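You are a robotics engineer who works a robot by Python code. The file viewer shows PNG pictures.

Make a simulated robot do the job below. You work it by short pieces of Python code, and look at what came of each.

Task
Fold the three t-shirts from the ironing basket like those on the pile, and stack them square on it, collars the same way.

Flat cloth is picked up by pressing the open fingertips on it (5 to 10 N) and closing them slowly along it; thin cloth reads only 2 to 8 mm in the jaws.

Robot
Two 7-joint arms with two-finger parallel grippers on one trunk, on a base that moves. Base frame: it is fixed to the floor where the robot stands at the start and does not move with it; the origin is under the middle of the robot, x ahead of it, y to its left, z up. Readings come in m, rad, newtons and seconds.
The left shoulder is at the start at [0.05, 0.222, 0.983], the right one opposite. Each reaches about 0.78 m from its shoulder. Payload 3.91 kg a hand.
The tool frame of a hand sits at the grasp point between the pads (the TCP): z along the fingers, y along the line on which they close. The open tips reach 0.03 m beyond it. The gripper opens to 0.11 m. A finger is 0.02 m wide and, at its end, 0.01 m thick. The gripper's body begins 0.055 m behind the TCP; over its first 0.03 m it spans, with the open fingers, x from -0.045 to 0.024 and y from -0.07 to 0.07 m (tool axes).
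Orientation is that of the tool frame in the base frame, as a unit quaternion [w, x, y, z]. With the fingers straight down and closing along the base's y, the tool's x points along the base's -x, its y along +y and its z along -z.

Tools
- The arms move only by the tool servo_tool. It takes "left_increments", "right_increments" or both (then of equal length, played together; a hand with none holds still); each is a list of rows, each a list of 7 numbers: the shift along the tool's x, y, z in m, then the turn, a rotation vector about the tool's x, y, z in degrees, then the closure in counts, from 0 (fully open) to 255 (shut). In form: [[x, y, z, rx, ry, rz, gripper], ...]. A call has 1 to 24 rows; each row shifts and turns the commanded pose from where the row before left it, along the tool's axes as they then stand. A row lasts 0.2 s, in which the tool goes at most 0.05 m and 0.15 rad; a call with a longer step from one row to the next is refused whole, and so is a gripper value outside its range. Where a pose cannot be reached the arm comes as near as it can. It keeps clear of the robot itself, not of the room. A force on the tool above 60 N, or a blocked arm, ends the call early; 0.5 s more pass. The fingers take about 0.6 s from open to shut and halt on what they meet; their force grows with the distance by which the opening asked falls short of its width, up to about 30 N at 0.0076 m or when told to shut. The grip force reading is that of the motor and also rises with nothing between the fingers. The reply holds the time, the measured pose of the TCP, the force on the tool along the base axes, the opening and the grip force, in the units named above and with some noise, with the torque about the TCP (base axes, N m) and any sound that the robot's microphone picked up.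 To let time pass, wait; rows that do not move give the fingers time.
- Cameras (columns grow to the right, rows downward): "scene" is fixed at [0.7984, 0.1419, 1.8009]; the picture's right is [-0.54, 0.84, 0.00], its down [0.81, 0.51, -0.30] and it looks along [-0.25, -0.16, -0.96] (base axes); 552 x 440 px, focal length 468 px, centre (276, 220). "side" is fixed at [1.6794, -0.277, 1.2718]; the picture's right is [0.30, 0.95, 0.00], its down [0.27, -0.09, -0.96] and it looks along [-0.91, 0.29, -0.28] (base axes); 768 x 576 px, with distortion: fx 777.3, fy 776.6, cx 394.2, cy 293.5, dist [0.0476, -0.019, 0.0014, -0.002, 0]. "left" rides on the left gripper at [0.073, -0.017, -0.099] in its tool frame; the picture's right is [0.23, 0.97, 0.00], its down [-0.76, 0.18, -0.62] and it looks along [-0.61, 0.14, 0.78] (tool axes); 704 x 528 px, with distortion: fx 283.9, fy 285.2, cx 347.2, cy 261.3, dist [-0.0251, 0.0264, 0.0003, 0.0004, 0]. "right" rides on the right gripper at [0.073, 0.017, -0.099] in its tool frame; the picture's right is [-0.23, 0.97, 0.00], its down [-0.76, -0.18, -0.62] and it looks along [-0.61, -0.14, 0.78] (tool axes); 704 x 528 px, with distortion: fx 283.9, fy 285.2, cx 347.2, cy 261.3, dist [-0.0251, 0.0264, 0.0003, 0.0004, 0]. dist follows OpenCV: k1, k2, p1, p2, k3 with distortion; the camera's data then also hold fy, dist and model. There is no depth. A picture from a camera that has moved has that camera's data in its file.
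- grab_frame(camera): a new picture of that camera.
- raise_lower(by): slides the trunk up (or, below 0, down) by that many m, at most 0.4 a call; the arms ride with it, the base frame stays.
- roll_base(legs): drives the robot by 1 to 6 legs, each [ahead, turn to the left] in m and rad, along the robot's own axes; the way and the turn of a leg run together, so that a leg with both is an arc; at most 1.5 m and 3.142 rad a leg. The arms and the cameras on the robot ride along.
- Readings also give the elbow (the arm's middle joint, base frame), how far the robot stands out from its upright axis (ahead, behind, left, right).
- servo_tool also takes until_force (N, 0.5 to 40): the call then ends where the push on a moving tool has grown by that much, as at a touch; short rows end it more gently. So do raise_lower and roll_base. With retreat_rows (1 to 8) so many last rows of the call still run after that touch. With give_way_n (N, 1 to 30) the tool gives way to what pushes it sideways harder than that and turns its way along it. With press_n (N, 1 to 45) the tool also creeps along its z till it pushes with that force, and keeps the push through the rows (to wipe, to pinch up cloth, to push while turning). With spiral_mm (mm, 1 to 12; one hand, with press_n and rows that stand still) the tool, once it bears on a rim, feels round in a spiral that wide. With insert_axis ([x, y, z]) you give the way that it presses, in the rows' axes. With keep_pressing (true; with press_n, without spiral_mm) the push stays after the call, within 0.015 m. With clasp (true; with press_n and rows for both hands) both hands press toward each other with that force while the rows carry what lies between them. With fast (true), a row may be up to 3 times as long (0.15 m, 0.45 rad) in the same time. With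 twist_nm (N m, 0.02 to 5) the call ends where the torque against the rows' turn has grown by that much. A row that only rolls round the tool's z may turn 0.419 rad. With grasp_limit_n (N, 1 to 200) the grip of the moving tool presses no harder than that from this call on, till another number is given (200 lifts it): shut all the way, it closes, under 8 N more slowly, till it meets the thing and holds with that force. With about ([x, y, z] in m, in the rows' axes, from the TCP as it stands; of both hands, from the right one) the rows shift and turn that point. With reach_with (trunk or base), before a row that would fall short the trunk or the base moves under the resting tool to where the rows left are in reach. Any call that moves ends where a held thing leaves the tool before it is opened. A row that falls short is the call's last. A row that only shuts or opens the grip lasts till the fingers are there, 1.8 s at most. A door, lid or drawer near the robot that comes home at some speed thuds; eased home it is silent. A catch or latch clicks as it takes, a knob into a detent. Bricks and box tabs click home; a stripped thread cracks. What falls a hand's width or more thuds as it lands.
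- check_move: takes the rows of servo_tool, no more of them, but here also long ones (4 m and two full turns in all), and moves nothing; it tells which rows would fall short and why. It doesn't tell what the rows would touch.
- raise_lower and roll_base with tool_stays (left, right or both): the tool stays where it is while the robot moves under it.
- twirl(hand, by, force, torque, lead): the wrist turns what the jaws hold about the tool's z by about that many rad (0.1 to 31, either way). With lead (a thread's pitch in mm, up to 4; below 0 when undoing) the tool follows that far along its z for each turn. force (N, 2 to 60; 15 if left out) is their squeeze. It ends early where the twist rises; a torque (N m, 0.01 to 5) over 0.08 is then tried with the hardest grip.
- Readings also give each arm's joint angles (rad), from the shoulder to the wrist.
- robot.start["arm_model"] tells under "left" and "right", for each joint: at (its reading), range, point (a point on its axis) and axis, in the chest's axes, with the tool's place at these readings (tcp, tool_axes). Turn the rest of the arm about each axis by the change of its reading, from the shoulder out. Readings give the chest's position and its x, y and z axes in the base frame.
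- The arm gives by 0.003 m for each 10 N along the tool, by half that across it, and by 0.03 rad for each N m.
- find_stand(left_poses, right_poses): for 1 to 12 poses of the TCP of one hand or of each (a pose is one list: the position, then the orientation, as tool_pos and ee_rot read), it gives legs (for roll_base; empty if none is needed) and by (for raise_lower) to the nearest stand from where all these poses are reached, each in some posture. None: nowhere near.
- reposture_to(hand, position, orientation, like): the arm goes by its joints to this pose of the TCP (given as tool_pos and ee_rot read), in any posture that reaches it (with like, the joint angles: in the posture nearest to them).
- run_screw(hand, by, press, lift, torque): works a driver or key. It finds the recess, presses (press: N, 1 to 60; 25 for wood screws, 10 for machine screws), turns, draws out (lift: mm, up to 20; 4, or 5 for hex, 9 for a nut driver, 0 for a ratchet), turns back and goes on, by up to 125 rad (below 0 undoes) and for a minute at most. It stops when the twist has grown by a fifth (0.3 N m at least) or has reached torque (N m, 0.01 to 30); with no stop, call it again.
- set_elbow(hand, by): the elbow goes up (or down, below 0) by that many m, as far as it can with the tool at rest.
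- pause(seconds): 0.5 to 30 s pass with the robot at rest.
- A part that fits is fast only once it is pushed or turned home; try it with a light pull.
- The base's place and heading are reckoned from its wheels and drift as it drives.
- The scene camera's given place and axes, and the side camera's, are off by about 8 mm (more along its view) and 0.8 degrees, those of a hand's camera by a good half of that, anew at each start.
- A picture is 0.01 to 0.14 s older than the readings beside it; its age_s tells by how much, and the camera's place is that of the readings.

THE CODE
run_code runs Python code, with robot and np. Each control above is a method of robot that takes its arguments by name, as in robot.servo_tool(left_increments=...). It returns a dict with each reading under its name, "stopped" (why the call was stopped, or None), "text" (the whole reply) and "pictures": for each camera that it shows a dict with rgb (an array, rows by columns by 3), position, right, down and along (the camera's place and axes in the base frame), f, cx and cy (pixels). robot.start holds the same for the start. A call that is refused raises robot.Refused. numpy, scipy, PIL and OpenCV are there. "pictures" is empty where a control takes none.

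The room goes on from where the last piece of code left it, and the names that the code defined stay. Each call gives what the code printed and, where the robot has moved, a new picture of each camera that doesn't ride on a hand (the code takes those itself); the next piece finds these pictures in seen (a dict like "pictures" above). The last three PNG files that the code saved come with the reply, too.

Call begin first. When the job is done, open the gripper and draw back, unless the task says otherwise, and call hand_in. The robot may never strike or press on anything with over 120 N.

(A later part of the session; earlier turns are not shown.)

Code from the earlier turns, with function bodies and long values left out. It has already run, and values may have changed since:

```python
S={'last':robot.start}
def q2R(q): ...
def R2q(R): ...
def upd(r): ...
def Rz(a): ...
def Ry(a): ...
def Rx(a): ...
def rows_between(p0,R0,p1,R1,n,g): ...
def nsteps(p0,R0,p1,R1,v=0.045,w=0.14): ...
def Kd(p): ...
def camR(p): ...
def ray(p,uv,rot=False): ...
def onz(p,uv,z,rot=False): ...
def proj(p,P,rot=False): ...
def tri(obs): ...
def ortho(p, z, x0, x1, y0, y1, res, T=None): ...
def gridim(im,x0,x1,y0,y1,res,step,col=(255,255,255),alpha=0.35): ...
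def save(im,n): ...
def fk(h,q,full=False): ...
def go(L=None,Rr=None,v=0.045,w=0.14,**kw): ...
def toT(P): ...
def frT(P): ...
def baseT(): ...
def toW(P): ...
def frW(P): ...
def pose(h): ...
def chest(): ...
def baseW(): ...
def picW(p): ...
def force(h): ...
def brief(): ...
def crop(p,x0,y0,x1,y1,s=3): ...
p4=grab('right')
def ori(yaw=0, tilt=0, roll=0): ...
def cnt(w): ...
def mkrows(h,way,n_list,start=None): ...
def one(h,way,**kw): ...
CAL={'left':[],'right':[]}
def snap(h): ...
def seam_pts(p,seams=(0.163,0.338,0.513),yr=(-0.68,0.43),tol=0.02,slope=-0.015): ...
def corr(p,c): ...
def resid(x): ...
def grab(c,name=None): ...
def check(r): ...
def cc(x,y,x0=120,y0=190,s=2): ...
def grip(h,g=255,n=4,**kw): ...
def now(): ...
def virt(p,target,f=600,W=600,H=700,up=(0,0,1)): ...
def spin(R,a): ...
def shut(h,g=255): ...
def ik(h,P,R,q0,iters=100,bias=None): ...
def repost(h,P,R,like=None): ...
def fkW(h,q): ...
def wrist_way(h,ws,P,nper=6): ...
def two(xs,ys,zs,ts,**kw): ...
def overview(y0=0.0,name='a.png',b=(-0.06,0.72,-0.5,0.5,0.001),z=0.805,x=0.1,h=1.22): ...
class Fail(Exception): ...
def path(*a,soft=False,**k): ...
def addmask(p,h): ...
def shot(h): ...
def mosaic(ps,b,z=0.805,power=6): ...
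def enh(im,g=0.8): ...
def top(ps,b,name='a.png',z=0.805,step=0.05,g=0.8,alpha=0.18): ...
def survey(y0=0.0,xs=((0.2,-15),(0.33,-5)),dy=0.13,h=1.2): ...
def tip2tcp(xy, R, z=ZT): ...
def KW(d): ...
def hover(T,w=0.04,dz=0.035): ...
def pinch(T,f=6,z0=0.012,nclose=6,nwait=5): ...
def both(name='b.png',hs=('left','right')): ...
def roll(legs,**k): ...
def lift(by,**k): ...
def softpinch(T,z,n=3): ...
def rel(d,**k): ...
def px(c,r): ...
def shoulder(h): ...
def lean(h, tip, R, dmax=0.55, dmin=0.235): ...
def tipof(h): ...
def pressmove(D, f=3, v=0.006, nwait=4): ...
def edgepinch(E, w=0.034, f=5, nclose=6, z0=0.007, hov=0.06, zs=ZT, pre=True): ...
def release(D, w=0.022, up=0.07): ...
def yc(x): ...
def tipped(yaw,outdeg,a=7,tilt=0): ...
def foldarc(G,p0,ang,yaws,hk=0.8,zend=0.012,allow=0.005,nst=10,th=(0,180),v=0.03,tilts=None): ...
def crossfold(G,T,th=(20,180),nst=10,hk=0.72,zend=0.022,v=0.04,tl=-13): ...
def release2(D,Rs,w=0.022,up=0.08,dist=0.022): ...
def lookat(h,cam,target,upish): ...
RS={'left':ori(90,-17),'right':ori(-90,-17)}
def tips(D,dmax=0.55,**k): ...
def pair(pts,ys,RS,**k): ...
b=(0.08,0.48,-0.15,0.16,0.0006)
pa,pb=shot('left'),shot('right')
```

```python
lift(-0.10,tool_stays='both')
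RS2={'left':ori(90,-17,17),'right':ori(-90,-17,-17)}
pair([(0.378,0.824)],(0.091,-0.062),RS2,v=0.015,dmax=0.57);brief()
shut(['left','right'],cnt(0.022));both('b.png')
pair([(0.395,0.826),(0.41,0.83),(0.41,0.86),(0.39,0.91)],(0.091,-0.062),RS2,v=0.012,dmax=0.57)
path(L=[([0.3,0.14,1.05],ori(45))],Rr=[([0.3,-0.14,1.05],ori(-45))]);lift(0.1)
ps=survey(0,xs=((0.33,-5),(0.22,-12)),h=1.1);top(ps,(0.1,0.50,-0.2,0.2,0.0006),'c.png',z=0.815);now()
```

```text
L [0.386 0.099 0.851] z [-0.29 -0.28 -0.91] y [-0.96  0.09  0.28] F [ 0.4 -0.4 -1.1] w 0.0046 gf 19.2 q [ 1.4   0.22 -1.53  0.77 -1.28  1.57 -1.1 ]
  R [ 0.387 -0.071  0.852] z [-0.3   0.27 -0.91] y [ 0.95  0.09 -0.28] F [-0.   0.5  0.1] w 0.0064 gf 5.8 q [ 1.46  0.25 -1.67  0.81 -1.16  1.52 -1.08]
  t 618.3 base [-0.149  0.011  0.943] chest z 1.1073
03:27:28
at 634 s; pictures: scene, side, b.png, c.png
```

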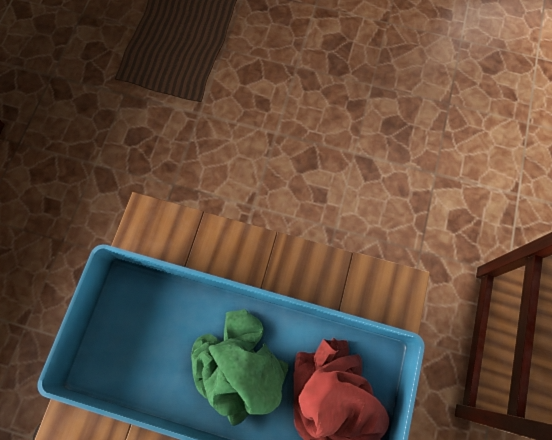

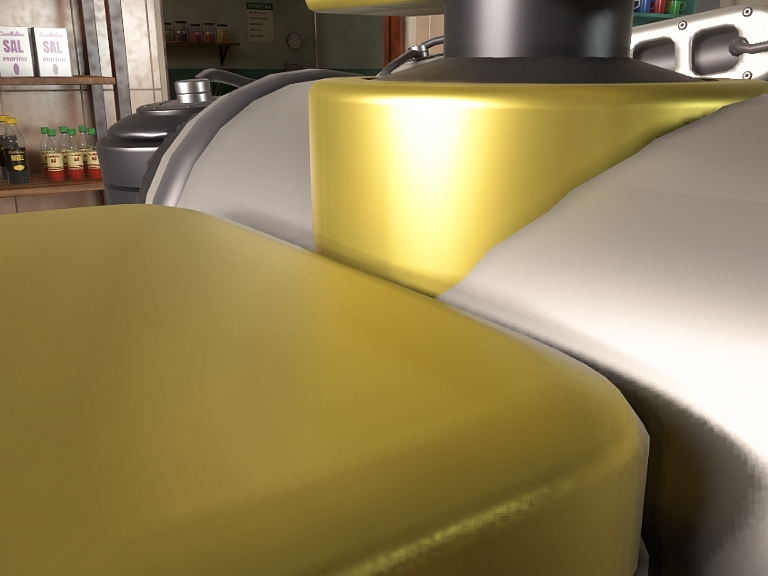

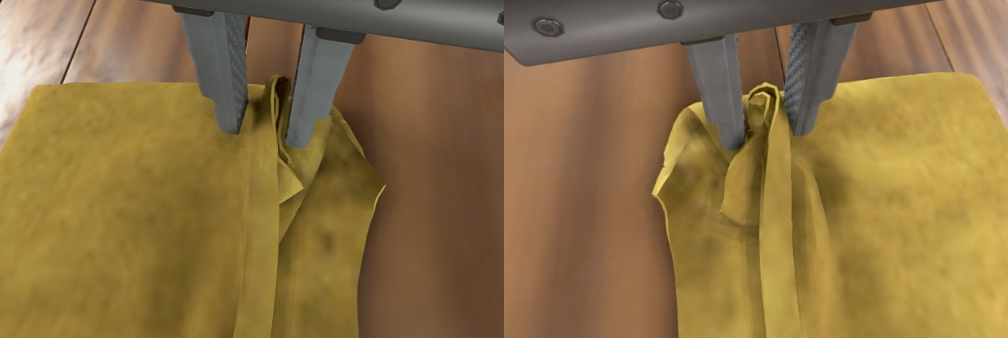

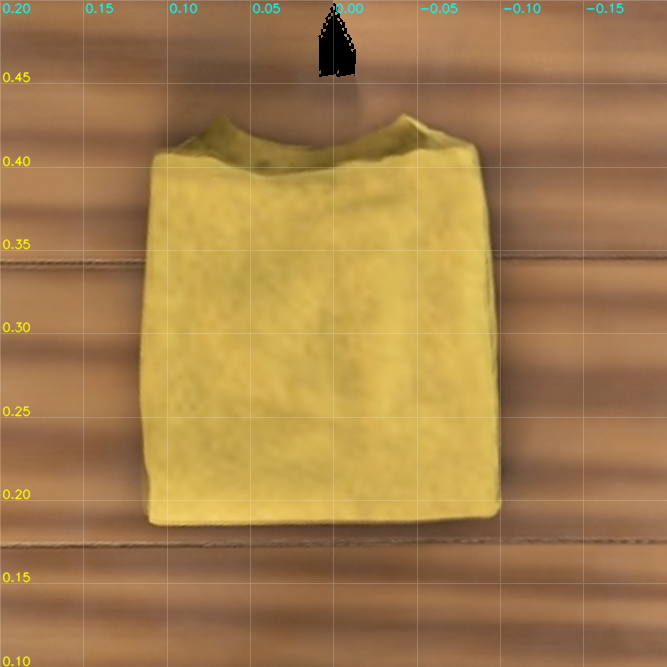

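```python
lift(-0.09)
path(L=[([0.36,0.12,0.98],ori(88,-15),cnt(0.052))],Rr=[([0.36,-0.10,0.98],ori(-88,-15),cnt(0.052))])
E={'left':((0.380,0.089),0,tipped(90,0,10,-15)),'right':((0.383,-0.066),0,tipped(-90,0,10,-15))}
def tips(D,dmax=0.568,**k):
    W={}
    for h,l in D.items():
        W[h]=[]
        for e in l:
            R=ori(e[1]) if np.isscalar(e[1]) else e[1]
            W[h].append((*lean(h,e[0],R,dmax),e[2] if len(e)>2 else None))
    return path(**KW(W),**k)
edgepinch(E,w=0.052,hov=0.05,z0=0.013,f=7,nclose=8);both('a.png');brief()
rel({'left':[-0.008,0,0.05],'right':[-0.008,0,0.05]},v=0.015);both('b.png');brief();now()
```

```text
left tip [0.381 0.089 0.809] w 0.0076 gf 13.0 F [1.4 0.4 6.7]
right tip [ 0.384 -0.064  0.808] w 0.0081 gf 11.3 F [2.  0.9 7.4]
  L [0.386 0.097 0.837] z [-0.16 -0.26 -0.95] y [-0.99 -0.    0.17] F [1.4 0.4 6.7] w 0.0076 gf 13.0 q [ 1.4   0.3  -1.61  0.97 -1.34  1.38 -0.93]
  R [ 0.389 -0.072  0.837] z [-0.16  0.27 -0.95] y [ 0.99  0.   -0.16] F [2.  0.9 7.4] w 0.0081 gf 11.3 q [ 1.44  0.33 -1.69  0.99 -1.26  1.33 -0.94]
  t 642.7 base [-0.148  0.011  0.943] chest z 1.1133
  L [0.377 0.096 0.884] z [-0.17 -0.26 -0.95] y [-0.99 -0.    0.17] F [-1.1 -0.7 -0.6] w 0.007 gf 12.5 q [ 1.48  0.35 -1.58  1.09 -1.31  1.45 -0.85]
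  R [ 0.381 -0.071  0.884] z [-0.16  0.27 -0.95] y [ 0.99 -0.   -0.17] F [-0.2  0.8  0.1] w 0.0068 gf 8.1 q [ 1.52  0.38 -1.67  1.1  -1.24  1.4  -0.85]
  t 644.2 base [-0.148  0.011  0.943] chest z 1.1136
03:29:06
at 644 s; pictures: scene, side, a.png, b.png
```

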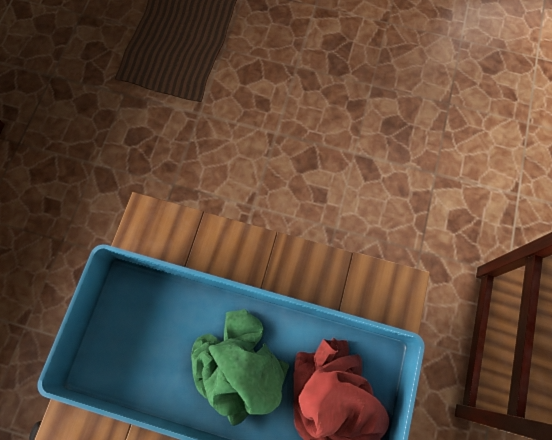

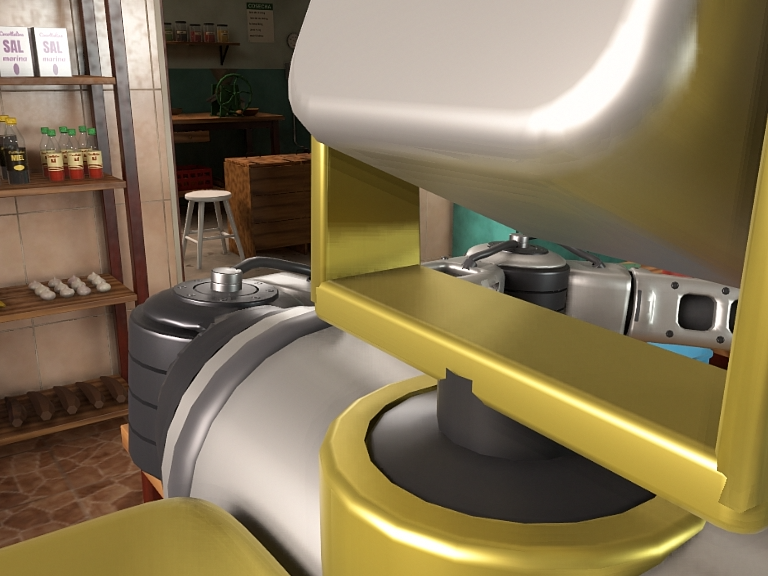

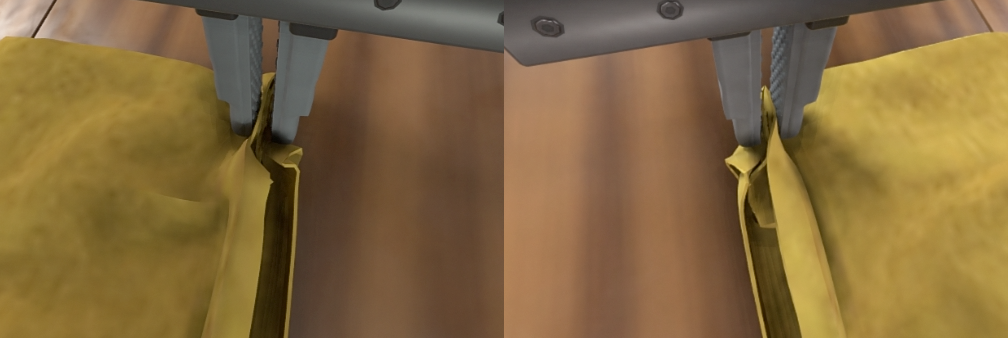

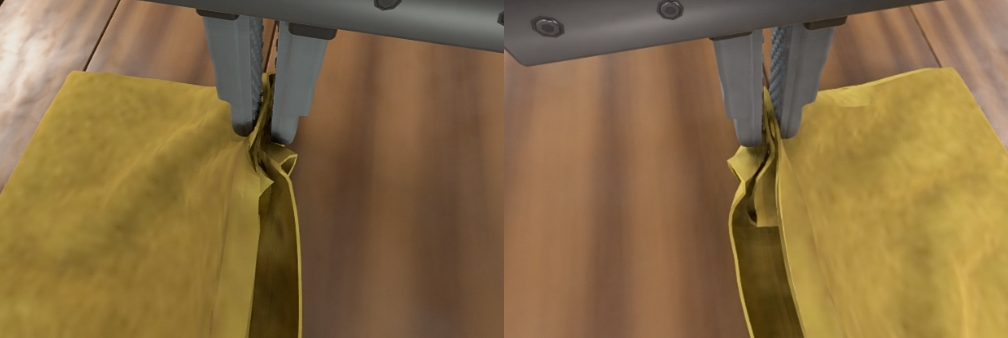

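```python
RS={'left':ori(90,-15),'right':ori(-90,-15)}
pair([(0.33,0.96),(0.26,1.06),(0.23,1.12)],(0.089,-0.066),RS,v=0.03)
lift(0.08,tool_stays='both');brief();both('b.png')
b=(-1.1,1.6,-2.3,0.0,0.005)
save(np.hstack([gridim(enh(ortho(p,0,*b),0.6),*b,0.25) for p in(CAL['right'][0],CAL['right'][5],p4)]),'a.png');now()
```

```text
L [0.231 0.094 1.148] z [-0.   -0.26 -0.97] y [-1. -0.  0.] F [-0.   0.3 -0.2] w 0.007 gf 12.6 q [ 1.84  0.67 -1.42  1.91 -1.18  1.55 -0.29]
  R [ 0.231 -0.073  1.149] z [-0.01  0.25 -0.97] y [ 1.    0.01 -0.01] F [ 0.4  0.3 -0.1] w 0.0068 gf 7.9 q [ 1.93  0.7  -1.53  1.92 -1.13  1.49 -0.31]
  t 649.4 base [-0.148  0.011  0.943] chest z 1.1937
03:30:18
at 650 s; pictures: scene, side, b.png, a.png
```

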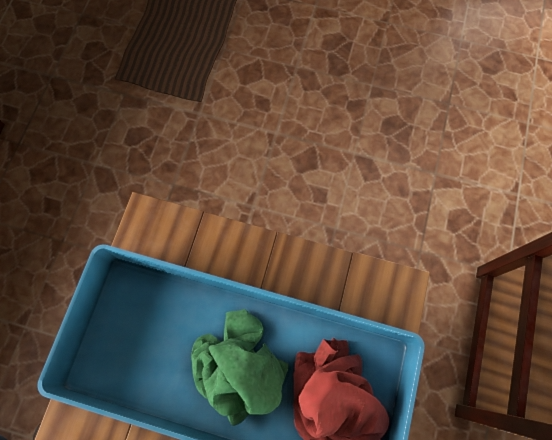

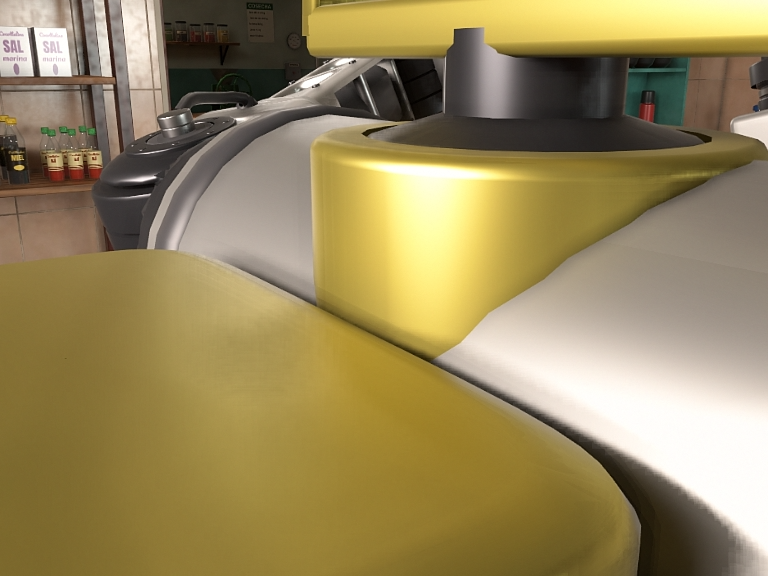

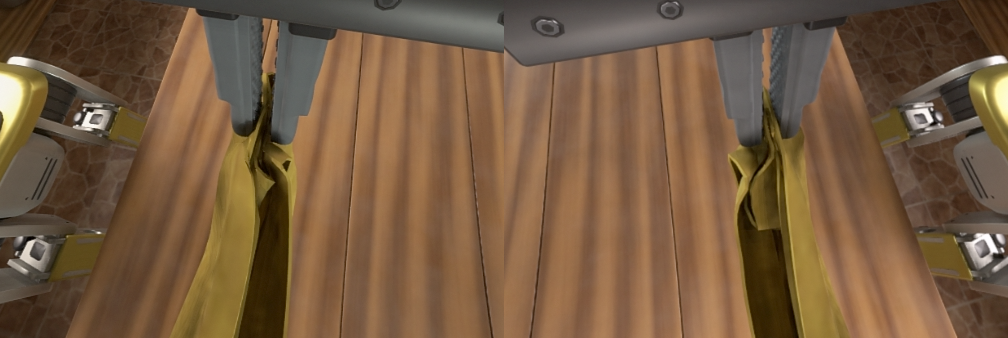

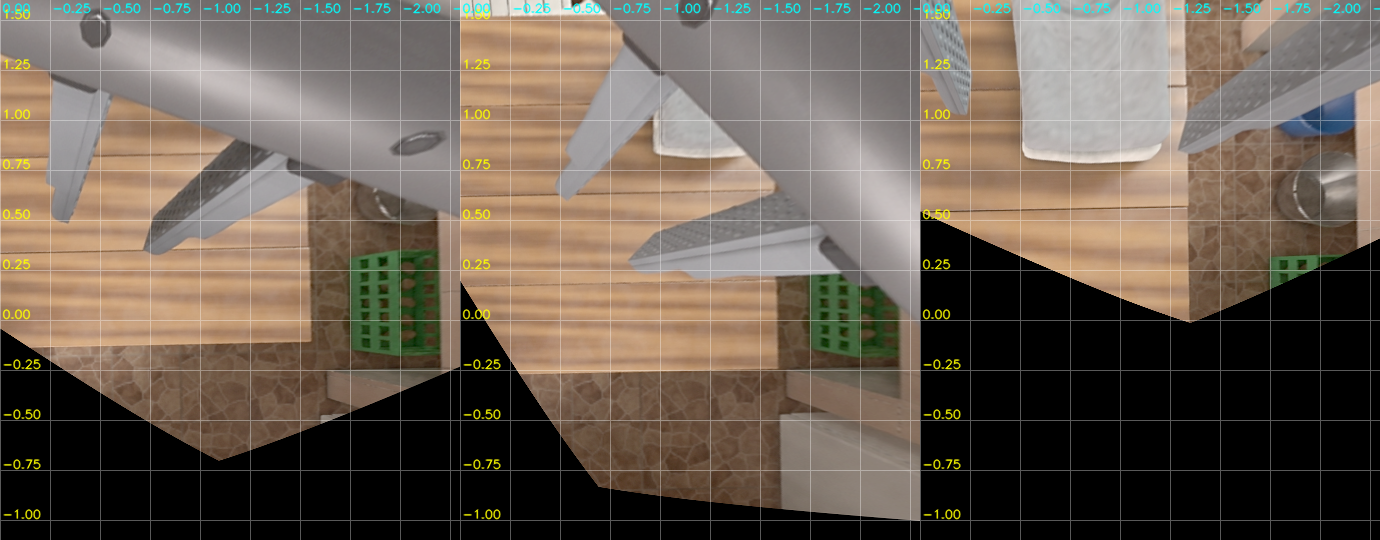

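```python
print(S['last']['stands out'])
def turn_to(a):
    d=(a-baseW()[2]+180)%360-180; return [0,float(np.radians(d))]
def drive(pts,final,back_first=None):
    # pts in W; turn-and-go legs
    x,y,a=baseW(); legs=[]
    if back_first is not None:
        legs.append([float(-back_first),0]); x-=back_first*np.cos(np.radians(a)); y-=back_first*np.sin(np.radians(a))
    for p in pts:
        b=np.degrees(np.arctan2(p[1]-y,p[0]-x)); legs+=[[0,float(np.radians((b-a+180)%360-180))],[float(np.hypot(p[0]-x,p[1]-y)),0]]; x,y,a=p[0],p[1],b
    legs.append([0,float(np.radians((final-a+180)%360-180))])
    legs=[l for l in legs if abs(l[0])>0.003 or abs(l[1])>0.008]
    for i in range(0,len(legs),6): roll(legs[i:i+6])
    print('base',baseW())
drive([(-0.37,-1.0)],0,back_first=0.22)
drive([(0.56,-1.03)],90);brief();both('b.png');now()
```

```text
[0.439, 0.293, 0.454, 0.458]
base [-0.361 -1.02   0.771]
base [ 0.545 -1.032 90.908]
  L [ 0.461 -0.65   1.149] z [ 0.26 -0.   -0.97] y [ 0. -1.  0.] F [ 0.8 -0.2 -0.2] w 0.0067 gf 11.4 q [ 1.84  0.68 -1.42  1.91 -1.18  1.55 -0.29]
  R [ 0.629 -0.647  1.148] z [-0.25 -0.01 -0.97] y [-0.01  1.   -0.  ] F [ 0.1 -0.3 -0.1] w 0.0066 gf 6.1 q [ 1.93  0.7  -1.52  1.92 -1.13  1.49 -0.31]
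  t 673.2 base [ 0.545 -1.032 90.908] chest z 1.1942
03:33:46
at 674 s; pictures: scene, side, b.png
```

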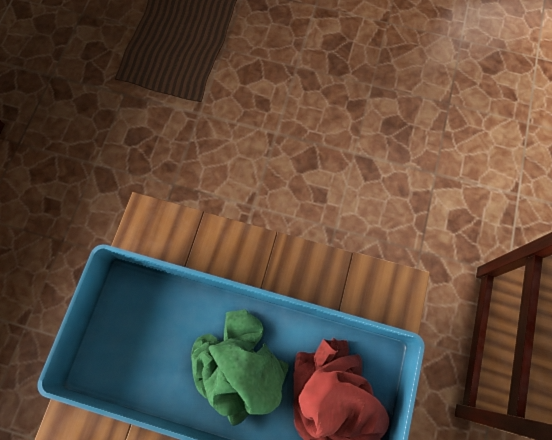

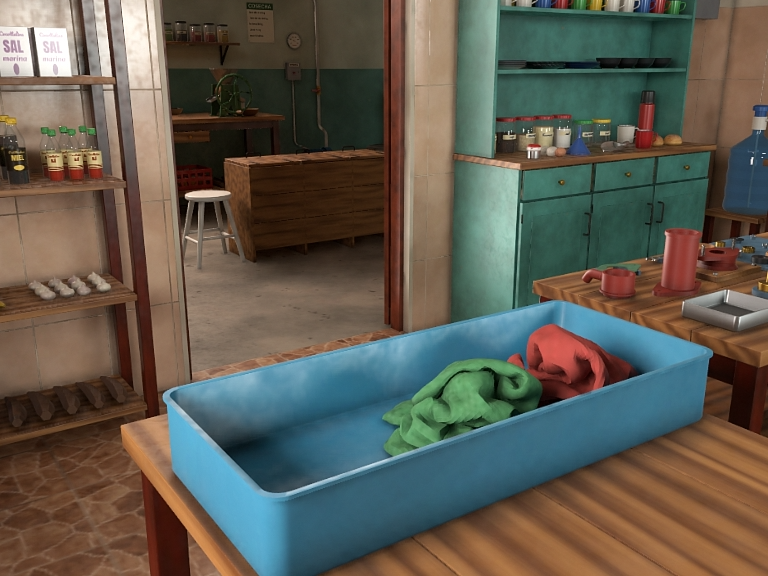

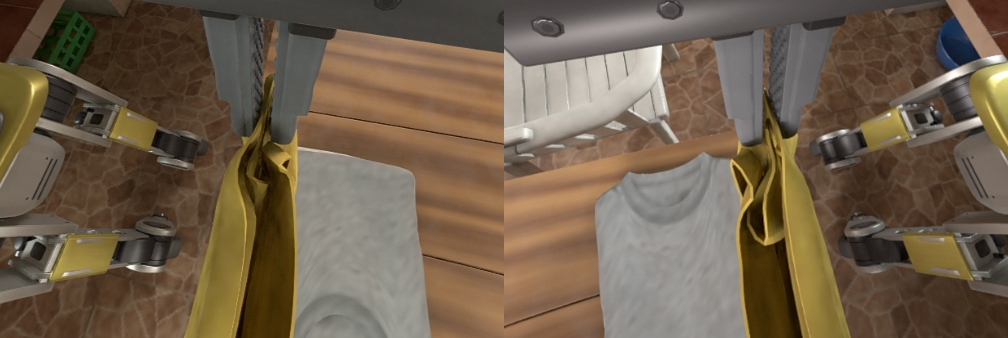

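```python
pa,pb=shot('left'),shot('right')
b=(0.35,0.75,-0.75,-0.35,0.0008)
save(np.hstack([gridim(enh(ortho(p,0.83,*b)),*b,0.05,alpha=.2) for p in(pa,pb)]),'a.png')
```

```text
at 674 s; pictures: a.png
```

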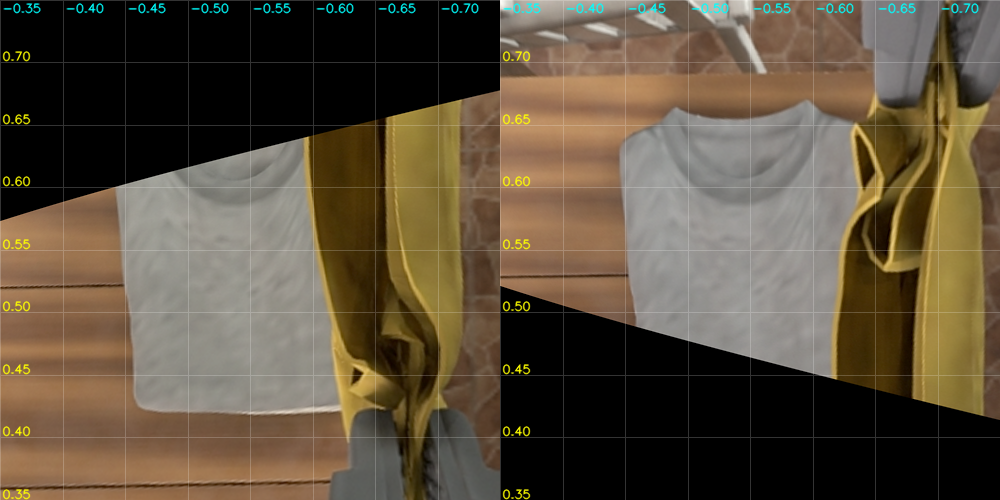

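```python
roll([[0.125,0]])
def pairpose(c,z,phi,pitch=0,s=0.0775,ln=-15):
    o={}
    for h,sg in(('left',1),('right',-1)):
        R=Rz(phi)@Ry(-pitch)@ori(sg*90,ln); tip=np.array([c[0],c[1],z])+Rz(phi)[:,1]*sg*s
        o[h]=(tip-0.03*R[:,2],R)
    return o
def pairpath(l,s=0.0775,**k):
    P=[pairpose(*e,s=s) for e in l]; return path(L=[p['left'] for p in P],Rr=[p['right'] for p in P],**k)
print(np.linalg.norm(tipof('left')-tipof('right')),baseW())
pl_=[((0.52,-0.53),1.12,110,5),((0.49,-0.535),1.12,135,10),((0.46,-0.54),1.11,160,15),((0.43,-0.543),1.10,182,20),((0.43,-0.543),1.05,182,20),((0.53,-0.543),0.95,182,25),((0.64,-0.543),0.86,182,30)]
pairpath(pl_,dry=True)
```

```text
!! stops so far: 1
  !! stopped in leg 1: the robot was blocked (the scanner: something stands in the base's way); the commanded pose is now the measured one
  L [ 0.46  -0.601  1.149] z [ 0.26 -0.   -0.97] y [ 0. -1.  0.] F [-0.2  0.2  0.3] w 0.0067 gf 11.1 q [ 1.84  0.67 -1.42  1.91 -1.18  1.55 -0.29]
  R [ 0.628 -0.599  1.148] z [-0.26 -0.01 -0.97] y [-0.01  1.   -0.01] F [-1.5  0.4 -0.4] w 0.0066 gf 6.5 q [ 1.93  0.7  -1.52  1.92 -1.13  1.49 -0.31]
  t 677.2 base [ 0.547 -0.983 90.908] chest z 1.1951
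Traceback (most recent call last):
  File "code92", line 2, in <module>
    roll([[0.125,0]])
    ~~~~^^^^^^^^^^^^^
  File "code47", line 4, in roll
    if check(r): brief(); raise Fail('base')
                          ^^^^^^^^^^^^^^^^^^
Fail: base
at 677 s; pictures: scene, side
```

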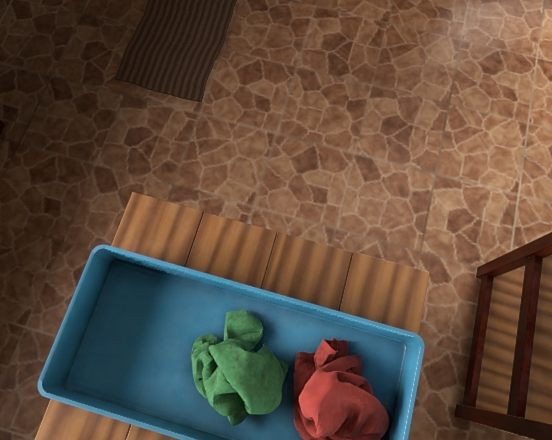

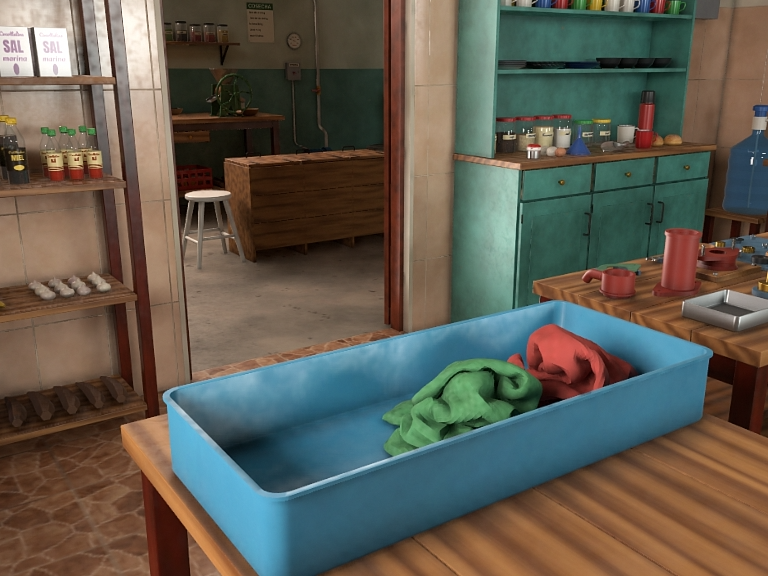

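```python
try: roll([turn_to(102)])
except Fail: pass
def pairpose(c,z,phi,pitch=0,ln=(-19,-11),s=0.0775):
    o={}
    for h,sg,l in(('left',1,ln[0]),('right',-1,ln[1])):
        R=Rz(phi)@Ry(-pitch)@ori(sg*90,l); tip=np.array([c[0],c[1],z])+Rz(phi)[:,1]*sg*s
        o[h]=(tip-0.03*R[:,2],R)
    return o
def pairpath(l,s=0.0775,**k):
    P=[pairpose(*e,s=s) for e in l]; return path(L=[p['left'] for p in P],Rr=[p['right'] for p in P],**k)
print(np.linalg.norm(tipof('left')-tipof('right')),baseW())
pl_=[((0.48,-0.57),1.12,120,5),((0.46,-0.56),1.12,140,10),((0.44,-0.55),1.11,160,15),((0.43,-0.543),1.10,182,20),((0.43,-0.543),1.05,182,20),((0.53,-0.543),0.95,182,20),((0.64,-0.543),0.86,182,20)]
pairpath(pl_,dry=True)
for e in pl_:
    P=pairpose(*e); print([round(float(np.linalg.norm(P[h][0]-0.19*P[h][1][:,2]-shoulder(h))),3) for h in P])
```

```text
!! stops so far: 1
0.1529930476553143 [  0.55   -0.981 102.081]
left hand would fall short: row 7 (row 7: joint 2 at its end (1 is at the shoulder); short by 0.034 m and 0.0 rad; no clear posture reaches the last pose from here; it does with the tool turned by [0.105, 0.209, -0.122] rad about the base axes; with reach_with the robot looks for a place from which the rows are in reach)
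[0.346, 0.418]
[0.317, 0.457]
[0.316, 0.498]
[0.357, 0.541]
[0.347, 0.533]
[0.409, 0.491]
[0.509, 0.485]
at 679 s; pictures: scene, side
```

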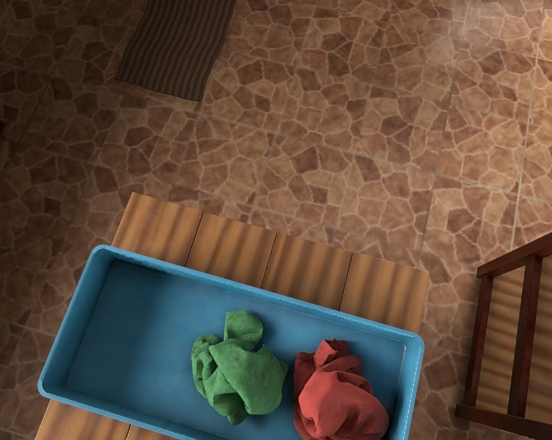

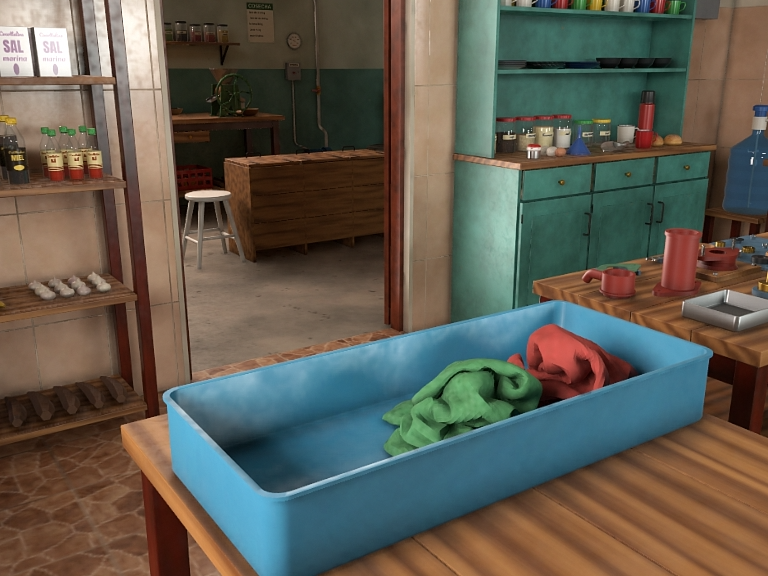

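```python
roll([turn_to(91)])
for pe in(30,20):
    pl_=[((0.52,-0.57),1.12,115,8),((0.48,-0.56),1.12,140,15),((0.45,-0.55),1.11,160,25),((0.43,-0.543),1.10,182,32),((0.43,-0.543),1.05,182,32),((0.53,-0.543),0.95,182,25,(-15,-14)),((0.64,-0.543),0.86,182,pe,(-12,-17))]
    pairpath(pl_,dry=True)
for e in pl_:
    P=pairpose(*e); print([round(float(np.linalg.norm(P[h][0]-0.19*P[h][1][:,2]-shoulder(h))),3) for h in P])
```

```text
!! stops so far: 1
left hand would fall short: row 7 (row 7: joint 2, 6 at its end (1 is at the shoulder); short by 0.01 m and 0.0 rad; no clear posture reaches the last pose from here; it does with the tool turned by [0.122, 0.192, -0.122] rad about the base axes; with reach_with the robot looks for a place from which the rows are in reach)
every row is in reach
[0.313, 0.424]
[0.277, 0.474]
[0.285, 0.509]
[0.34, 0.563]
[0.332, 0.558]
[0.4, 0.542]
[0.495, 0.549]
at 681 s; pictures: scene, side
```

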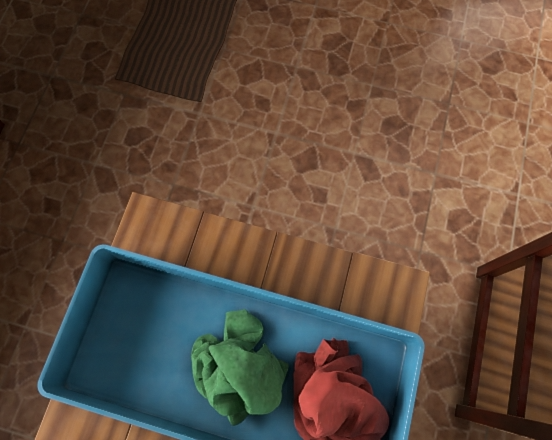

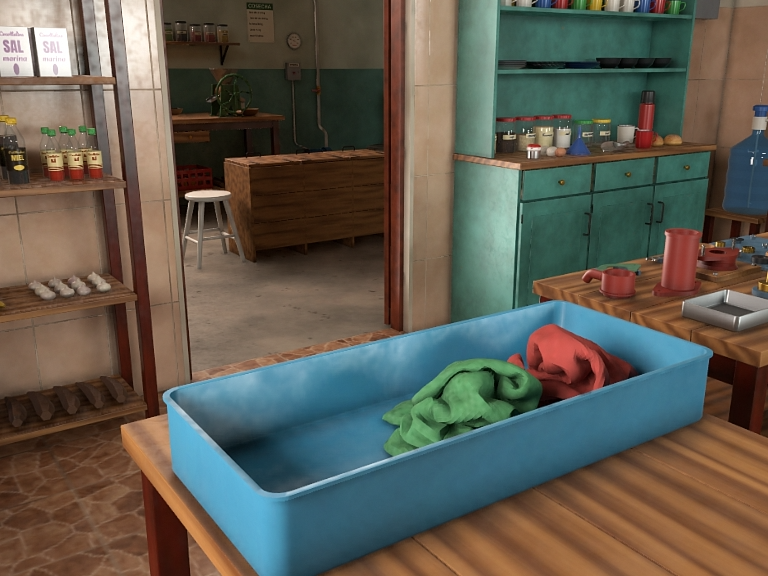

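```python
roll([turn_to(121),[-0.14,0],[0,np.radians(-27)],[0.105,0]]);print(baseW())
pl_=[((0.52,-0.57),1.12,115,8),((0.48,-0.56),1.12,140,15),((0.45,-0.55),1.11,160,25),((0.43,-0.543),1.10,182,32),((0.43,-0.543),1.05,182,32),((0.53,-0.543),0.95,182,25,(-15,-14)),((0.64,-0.543),0.86,182,30,(-13,-16)),((0.67,-0.543),0.88,182,30,(-13,-16))]
pairpath(pl_,dry=True)
for e in pl_:
    P=pairpose(*e); print([round(float(np.linalg.norm(P[h][0]-0.19*P[h][1][:,2]-shoulder(h))),3) for h in P])
```

```text
!! stops so far: 1
[ 0.618 -0.995 94.632]
right hand would fall short: row 4 (row 4: the arm is stretched; short by 0.005 m and 0.035 rad; another posture of the arm reaches the last pose; with reach_with the robot looks for a place from which the rows are in reach)
[0.333, 0.45]
[0.289, 0.502]
[0.283, 0.538]
[0.33, 0.593]
[0.321, 0.588]
[0.379, 0.565]
[0.494, 0.557]
[0.511, 0.547]
at 687 s; pictures: scene, side
```

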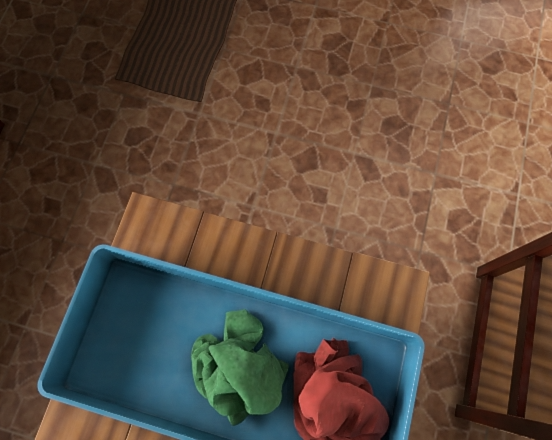

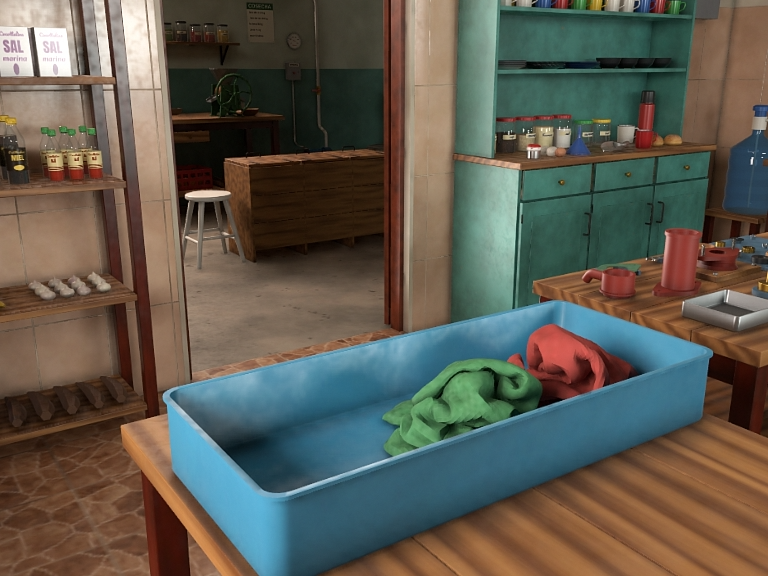

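```python
roll([turn_to(99)])
pairpath([((0.56,-0.57),1.12,120,5),((0.58,-0.56),1.12,150,8),((0.64,-0.55),1.11,180,10,(-15,-14)),((0.70,-0.545),1.08,180,10,(-14,-15))],v=0.03,w=0.1);upd(robot.pause(seconds=0.6));brief()
pa,pb=shot('left'),shot('right')
b=(0.35,0.75,-0.75,-0.35,0.0008)
save(np.hstack([gridim(enh(ortho(p,0.83,*b)),*b,0.05,alpha=.2) for p in(pa,pb)]),'a.png');now()
```

```text
!! stops so far: 1
  !! stops so far: 1
  L [ 0.704 -0.631  1.107] z [-0.17  0.24 -0.95] y [ 0.98  0.   -0.18] F [-0.4  0.8 -0.1] w 0.0067 gf 10.9 q [ 2.04 -0.3  -1.65  1.4  -1.35  1.6   1.48]
  R [ 0.703 -0.459  1.109] z [-0.17 -0.26 -0.95] y [-0.99 -0.    0.17] F [ 0.2  0.3 -0.6] w 0.006 gf 4.9 q [ 1.71  0.52 -1.48  1.11 -1.22  1.83 -2.34]
  t 696.9 base [ 0.614 -0.995 98.987] chest z 1.1952
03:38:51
at 698 s; pictures: scene, side, a.png
```

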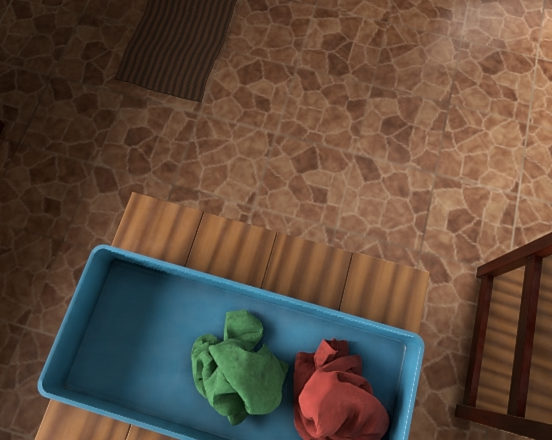

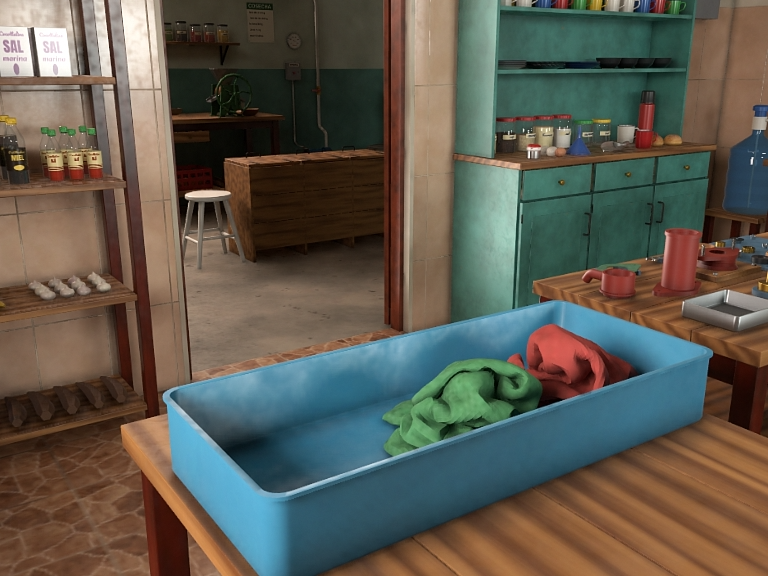

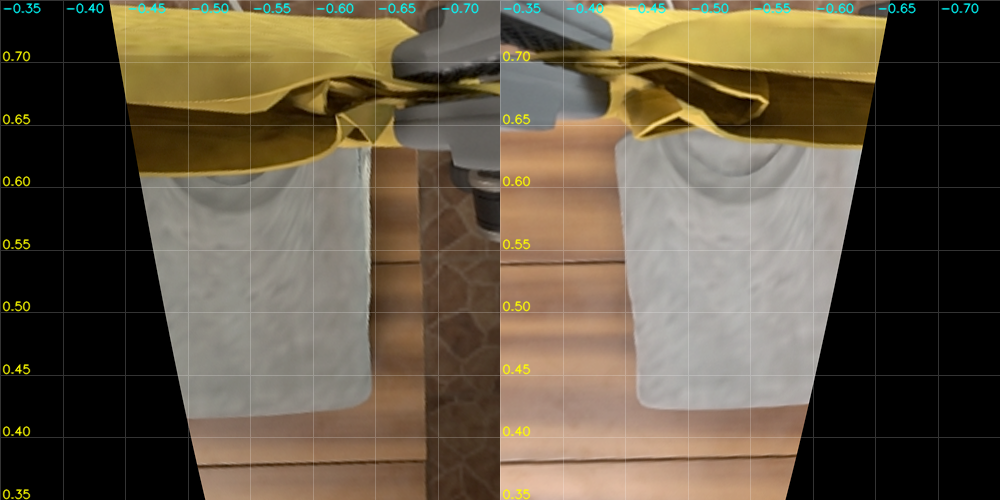

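```python
def py(x): return -0.546+0.04*(x-0.53)
lay1=[((0.55,py(.55)),1.08,180,25,(-18,-10)),((0.425,py(.42)-0.004),1.07,176,38,(-23,-6)),((0.425,py(.42)-0.002),1.025,177,38,(-23,-6)),((0.47,py(.47)),1.003,180,35,(-21,-8)),((0.54,py(.54)),0.953,182,32,(-17,-12))]
lay2=[((0.59,py(.59)),0.893,182,30,(-14,-15)),((0.612,py(.612)),0.856,182,30,(-14,-15))]
pairpath(lay1+lay2,dry=True)
pairpath(lay1[:2],v=0.025);upd(robot.pause(seconds=0.6))
pairpath(lay1[2:],v=0.02);both('a.png')
pairpath(lay2,v=0.015);brief()
pa,pb=shot('left'),shot('right');both('b.png')
b=(0.35,0.75,-0.75,-0.35,0.0008)
save(np.hstack([gridim(enh(ortho(p,0.845,*b)),*b,0.05,alpha=.2) for p in(pa,pb)]),'c.png');now()
```

```text
every row is in reach
  !! stops so far: 1
  !! stops so far: 1
  !! stops so far: 1
  L [ 0.629 -0.629  0.88 ] z [-0.49  0.23 -0.84] y [ 0.86  0.03 -0.5 ] F [ 0.5 -0.2  2.2] w 0.0069 gf 11.7 q [ 1.49 -0.36 -2.04  1.34 -1.78  1.66  1.57]
  R [ 0.624 -0.456  0.882] z [-0.47 -0.28 -0.84] y [-0.87 -0.03  0.5 ] F [ 0.2 -0.8  0.5] w 0.0062 gf 5.6 q [ 1.23  0.39 -1.43  0.91 -1.23  1.33 -2.7 ]
  t 711.6 base [ 0.614 -0.995 98.987] chest z 1.193
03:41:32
at 712 s; pictures: scene, side, a.png, b.png, c.png
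```

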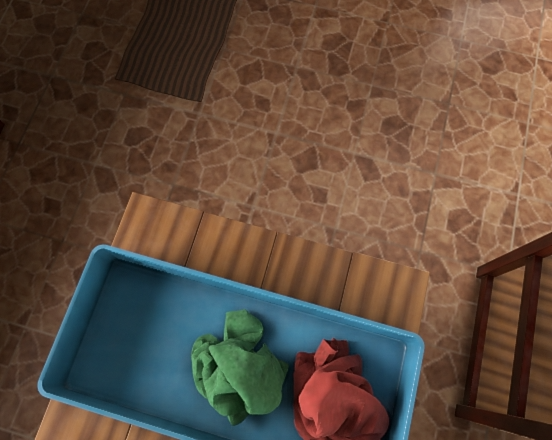

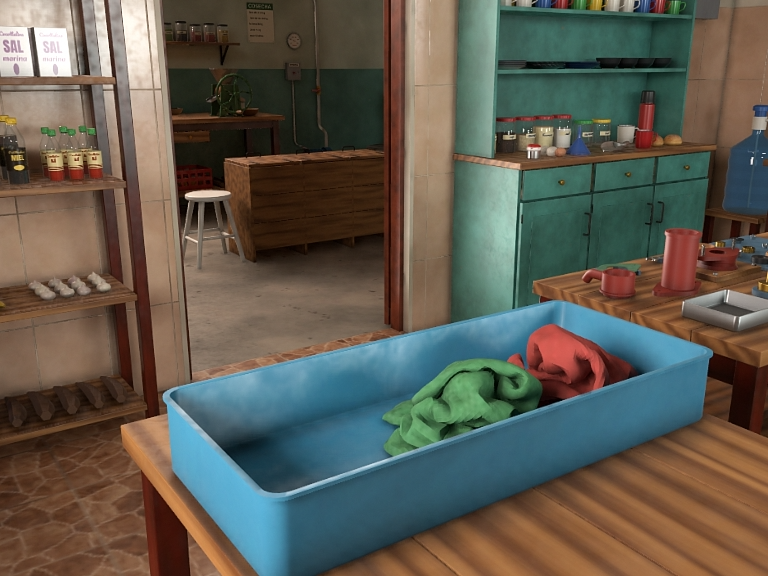

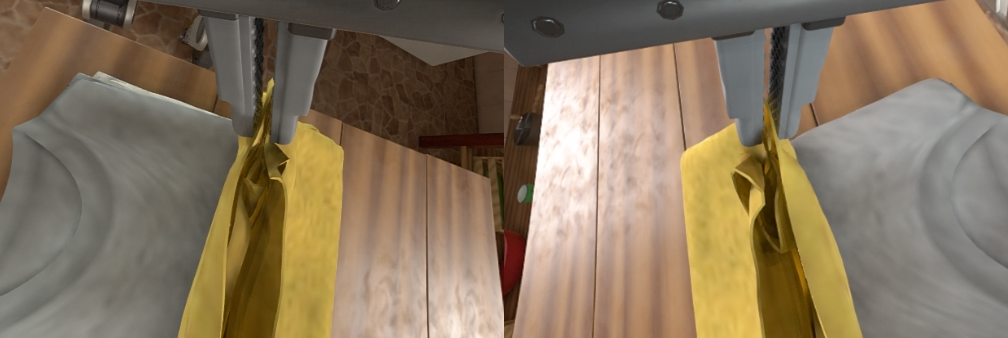

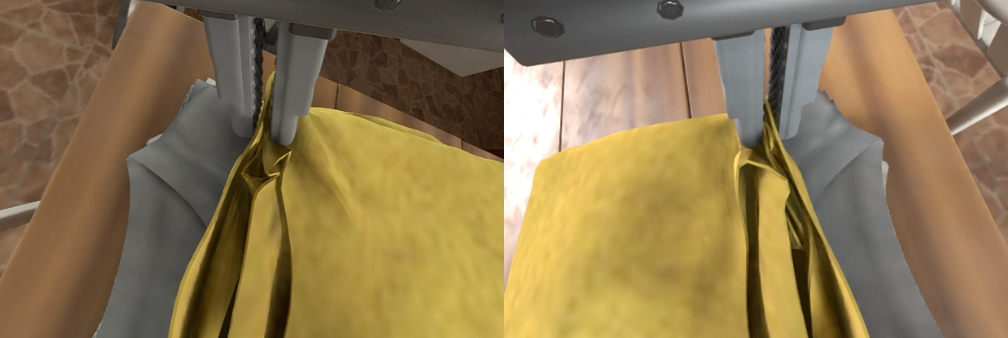

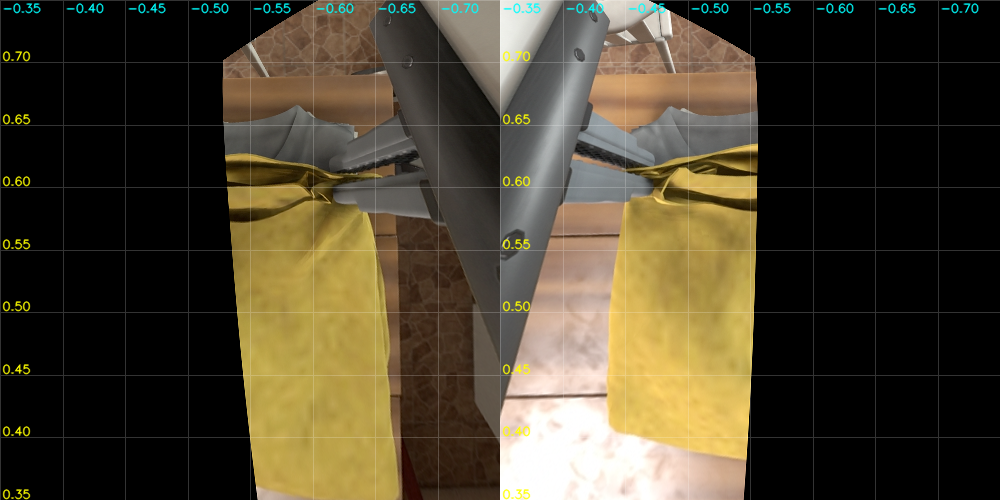

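```python
shut(['left','right'],cnt(0.024));both('a.png')
pairpath([((0.635,py(.635)),0.856,182,30,(-14,-15)),((0.66,py(.66)),0.86,182,28,(-13,-16)),((0.672,py(.67)),0.885,182,22,(-12,-17)),((0.66,py(.66)),0.95,182,15,(-12,-17))],v=[0.01,0.012,0.02,0.035])
both('b.png')
path(L=[([0.50,-0.68,1.05],ori(180+30,0),0),([0.42,-0.66,1.1],ori(120,-10),0)],Rr=[([0.68,-0.52,1.05],ori(85,0),0),([0.68,-0.62,1.1],ori(85,-10),0)])
upd(robot.pause(seconds=0.5));ps=[shot('left'),shot('right')]
b=(0.35,0.75,-0.75,-0.35,0.0008)
save(np.hstack([gridim(enh(ortho(p,0.85,*b)),*b,0.05,alpha=.2) for p in ps]),'c.png');brief();now()
```

```text
!! stops so far: 1
  !! stops so far: 1
  !! stops so far: 1
  L [ 0.42  -0.66   1.099] z [ 0.09 -0.14 -0.99] y [-0.86 -0.5  -0.  ] F [-0.1 -0.6 -0.6] w 0.1098 gf 0.0 q [ 1.6   0.74 -1.31  1.95 -1.27  1.81 -1.49]
  R [ 0.682 -0.619  1.1  ] z [-0.01 -0.18 -0.98] y [-1.    0.09 -0.  ] F [ 0.6 -0.3  0.4] w 0.1101 gf 0.1 q [ 1.74  0.69 -1.48  1.92 -1.2   1.73 -1.62]
  t 720.6 base [ 0.614 -0.995 98.987] chest z 1.1995
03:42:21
at 721 s; pictures: scene, side, a.png, b.png, c.png
```

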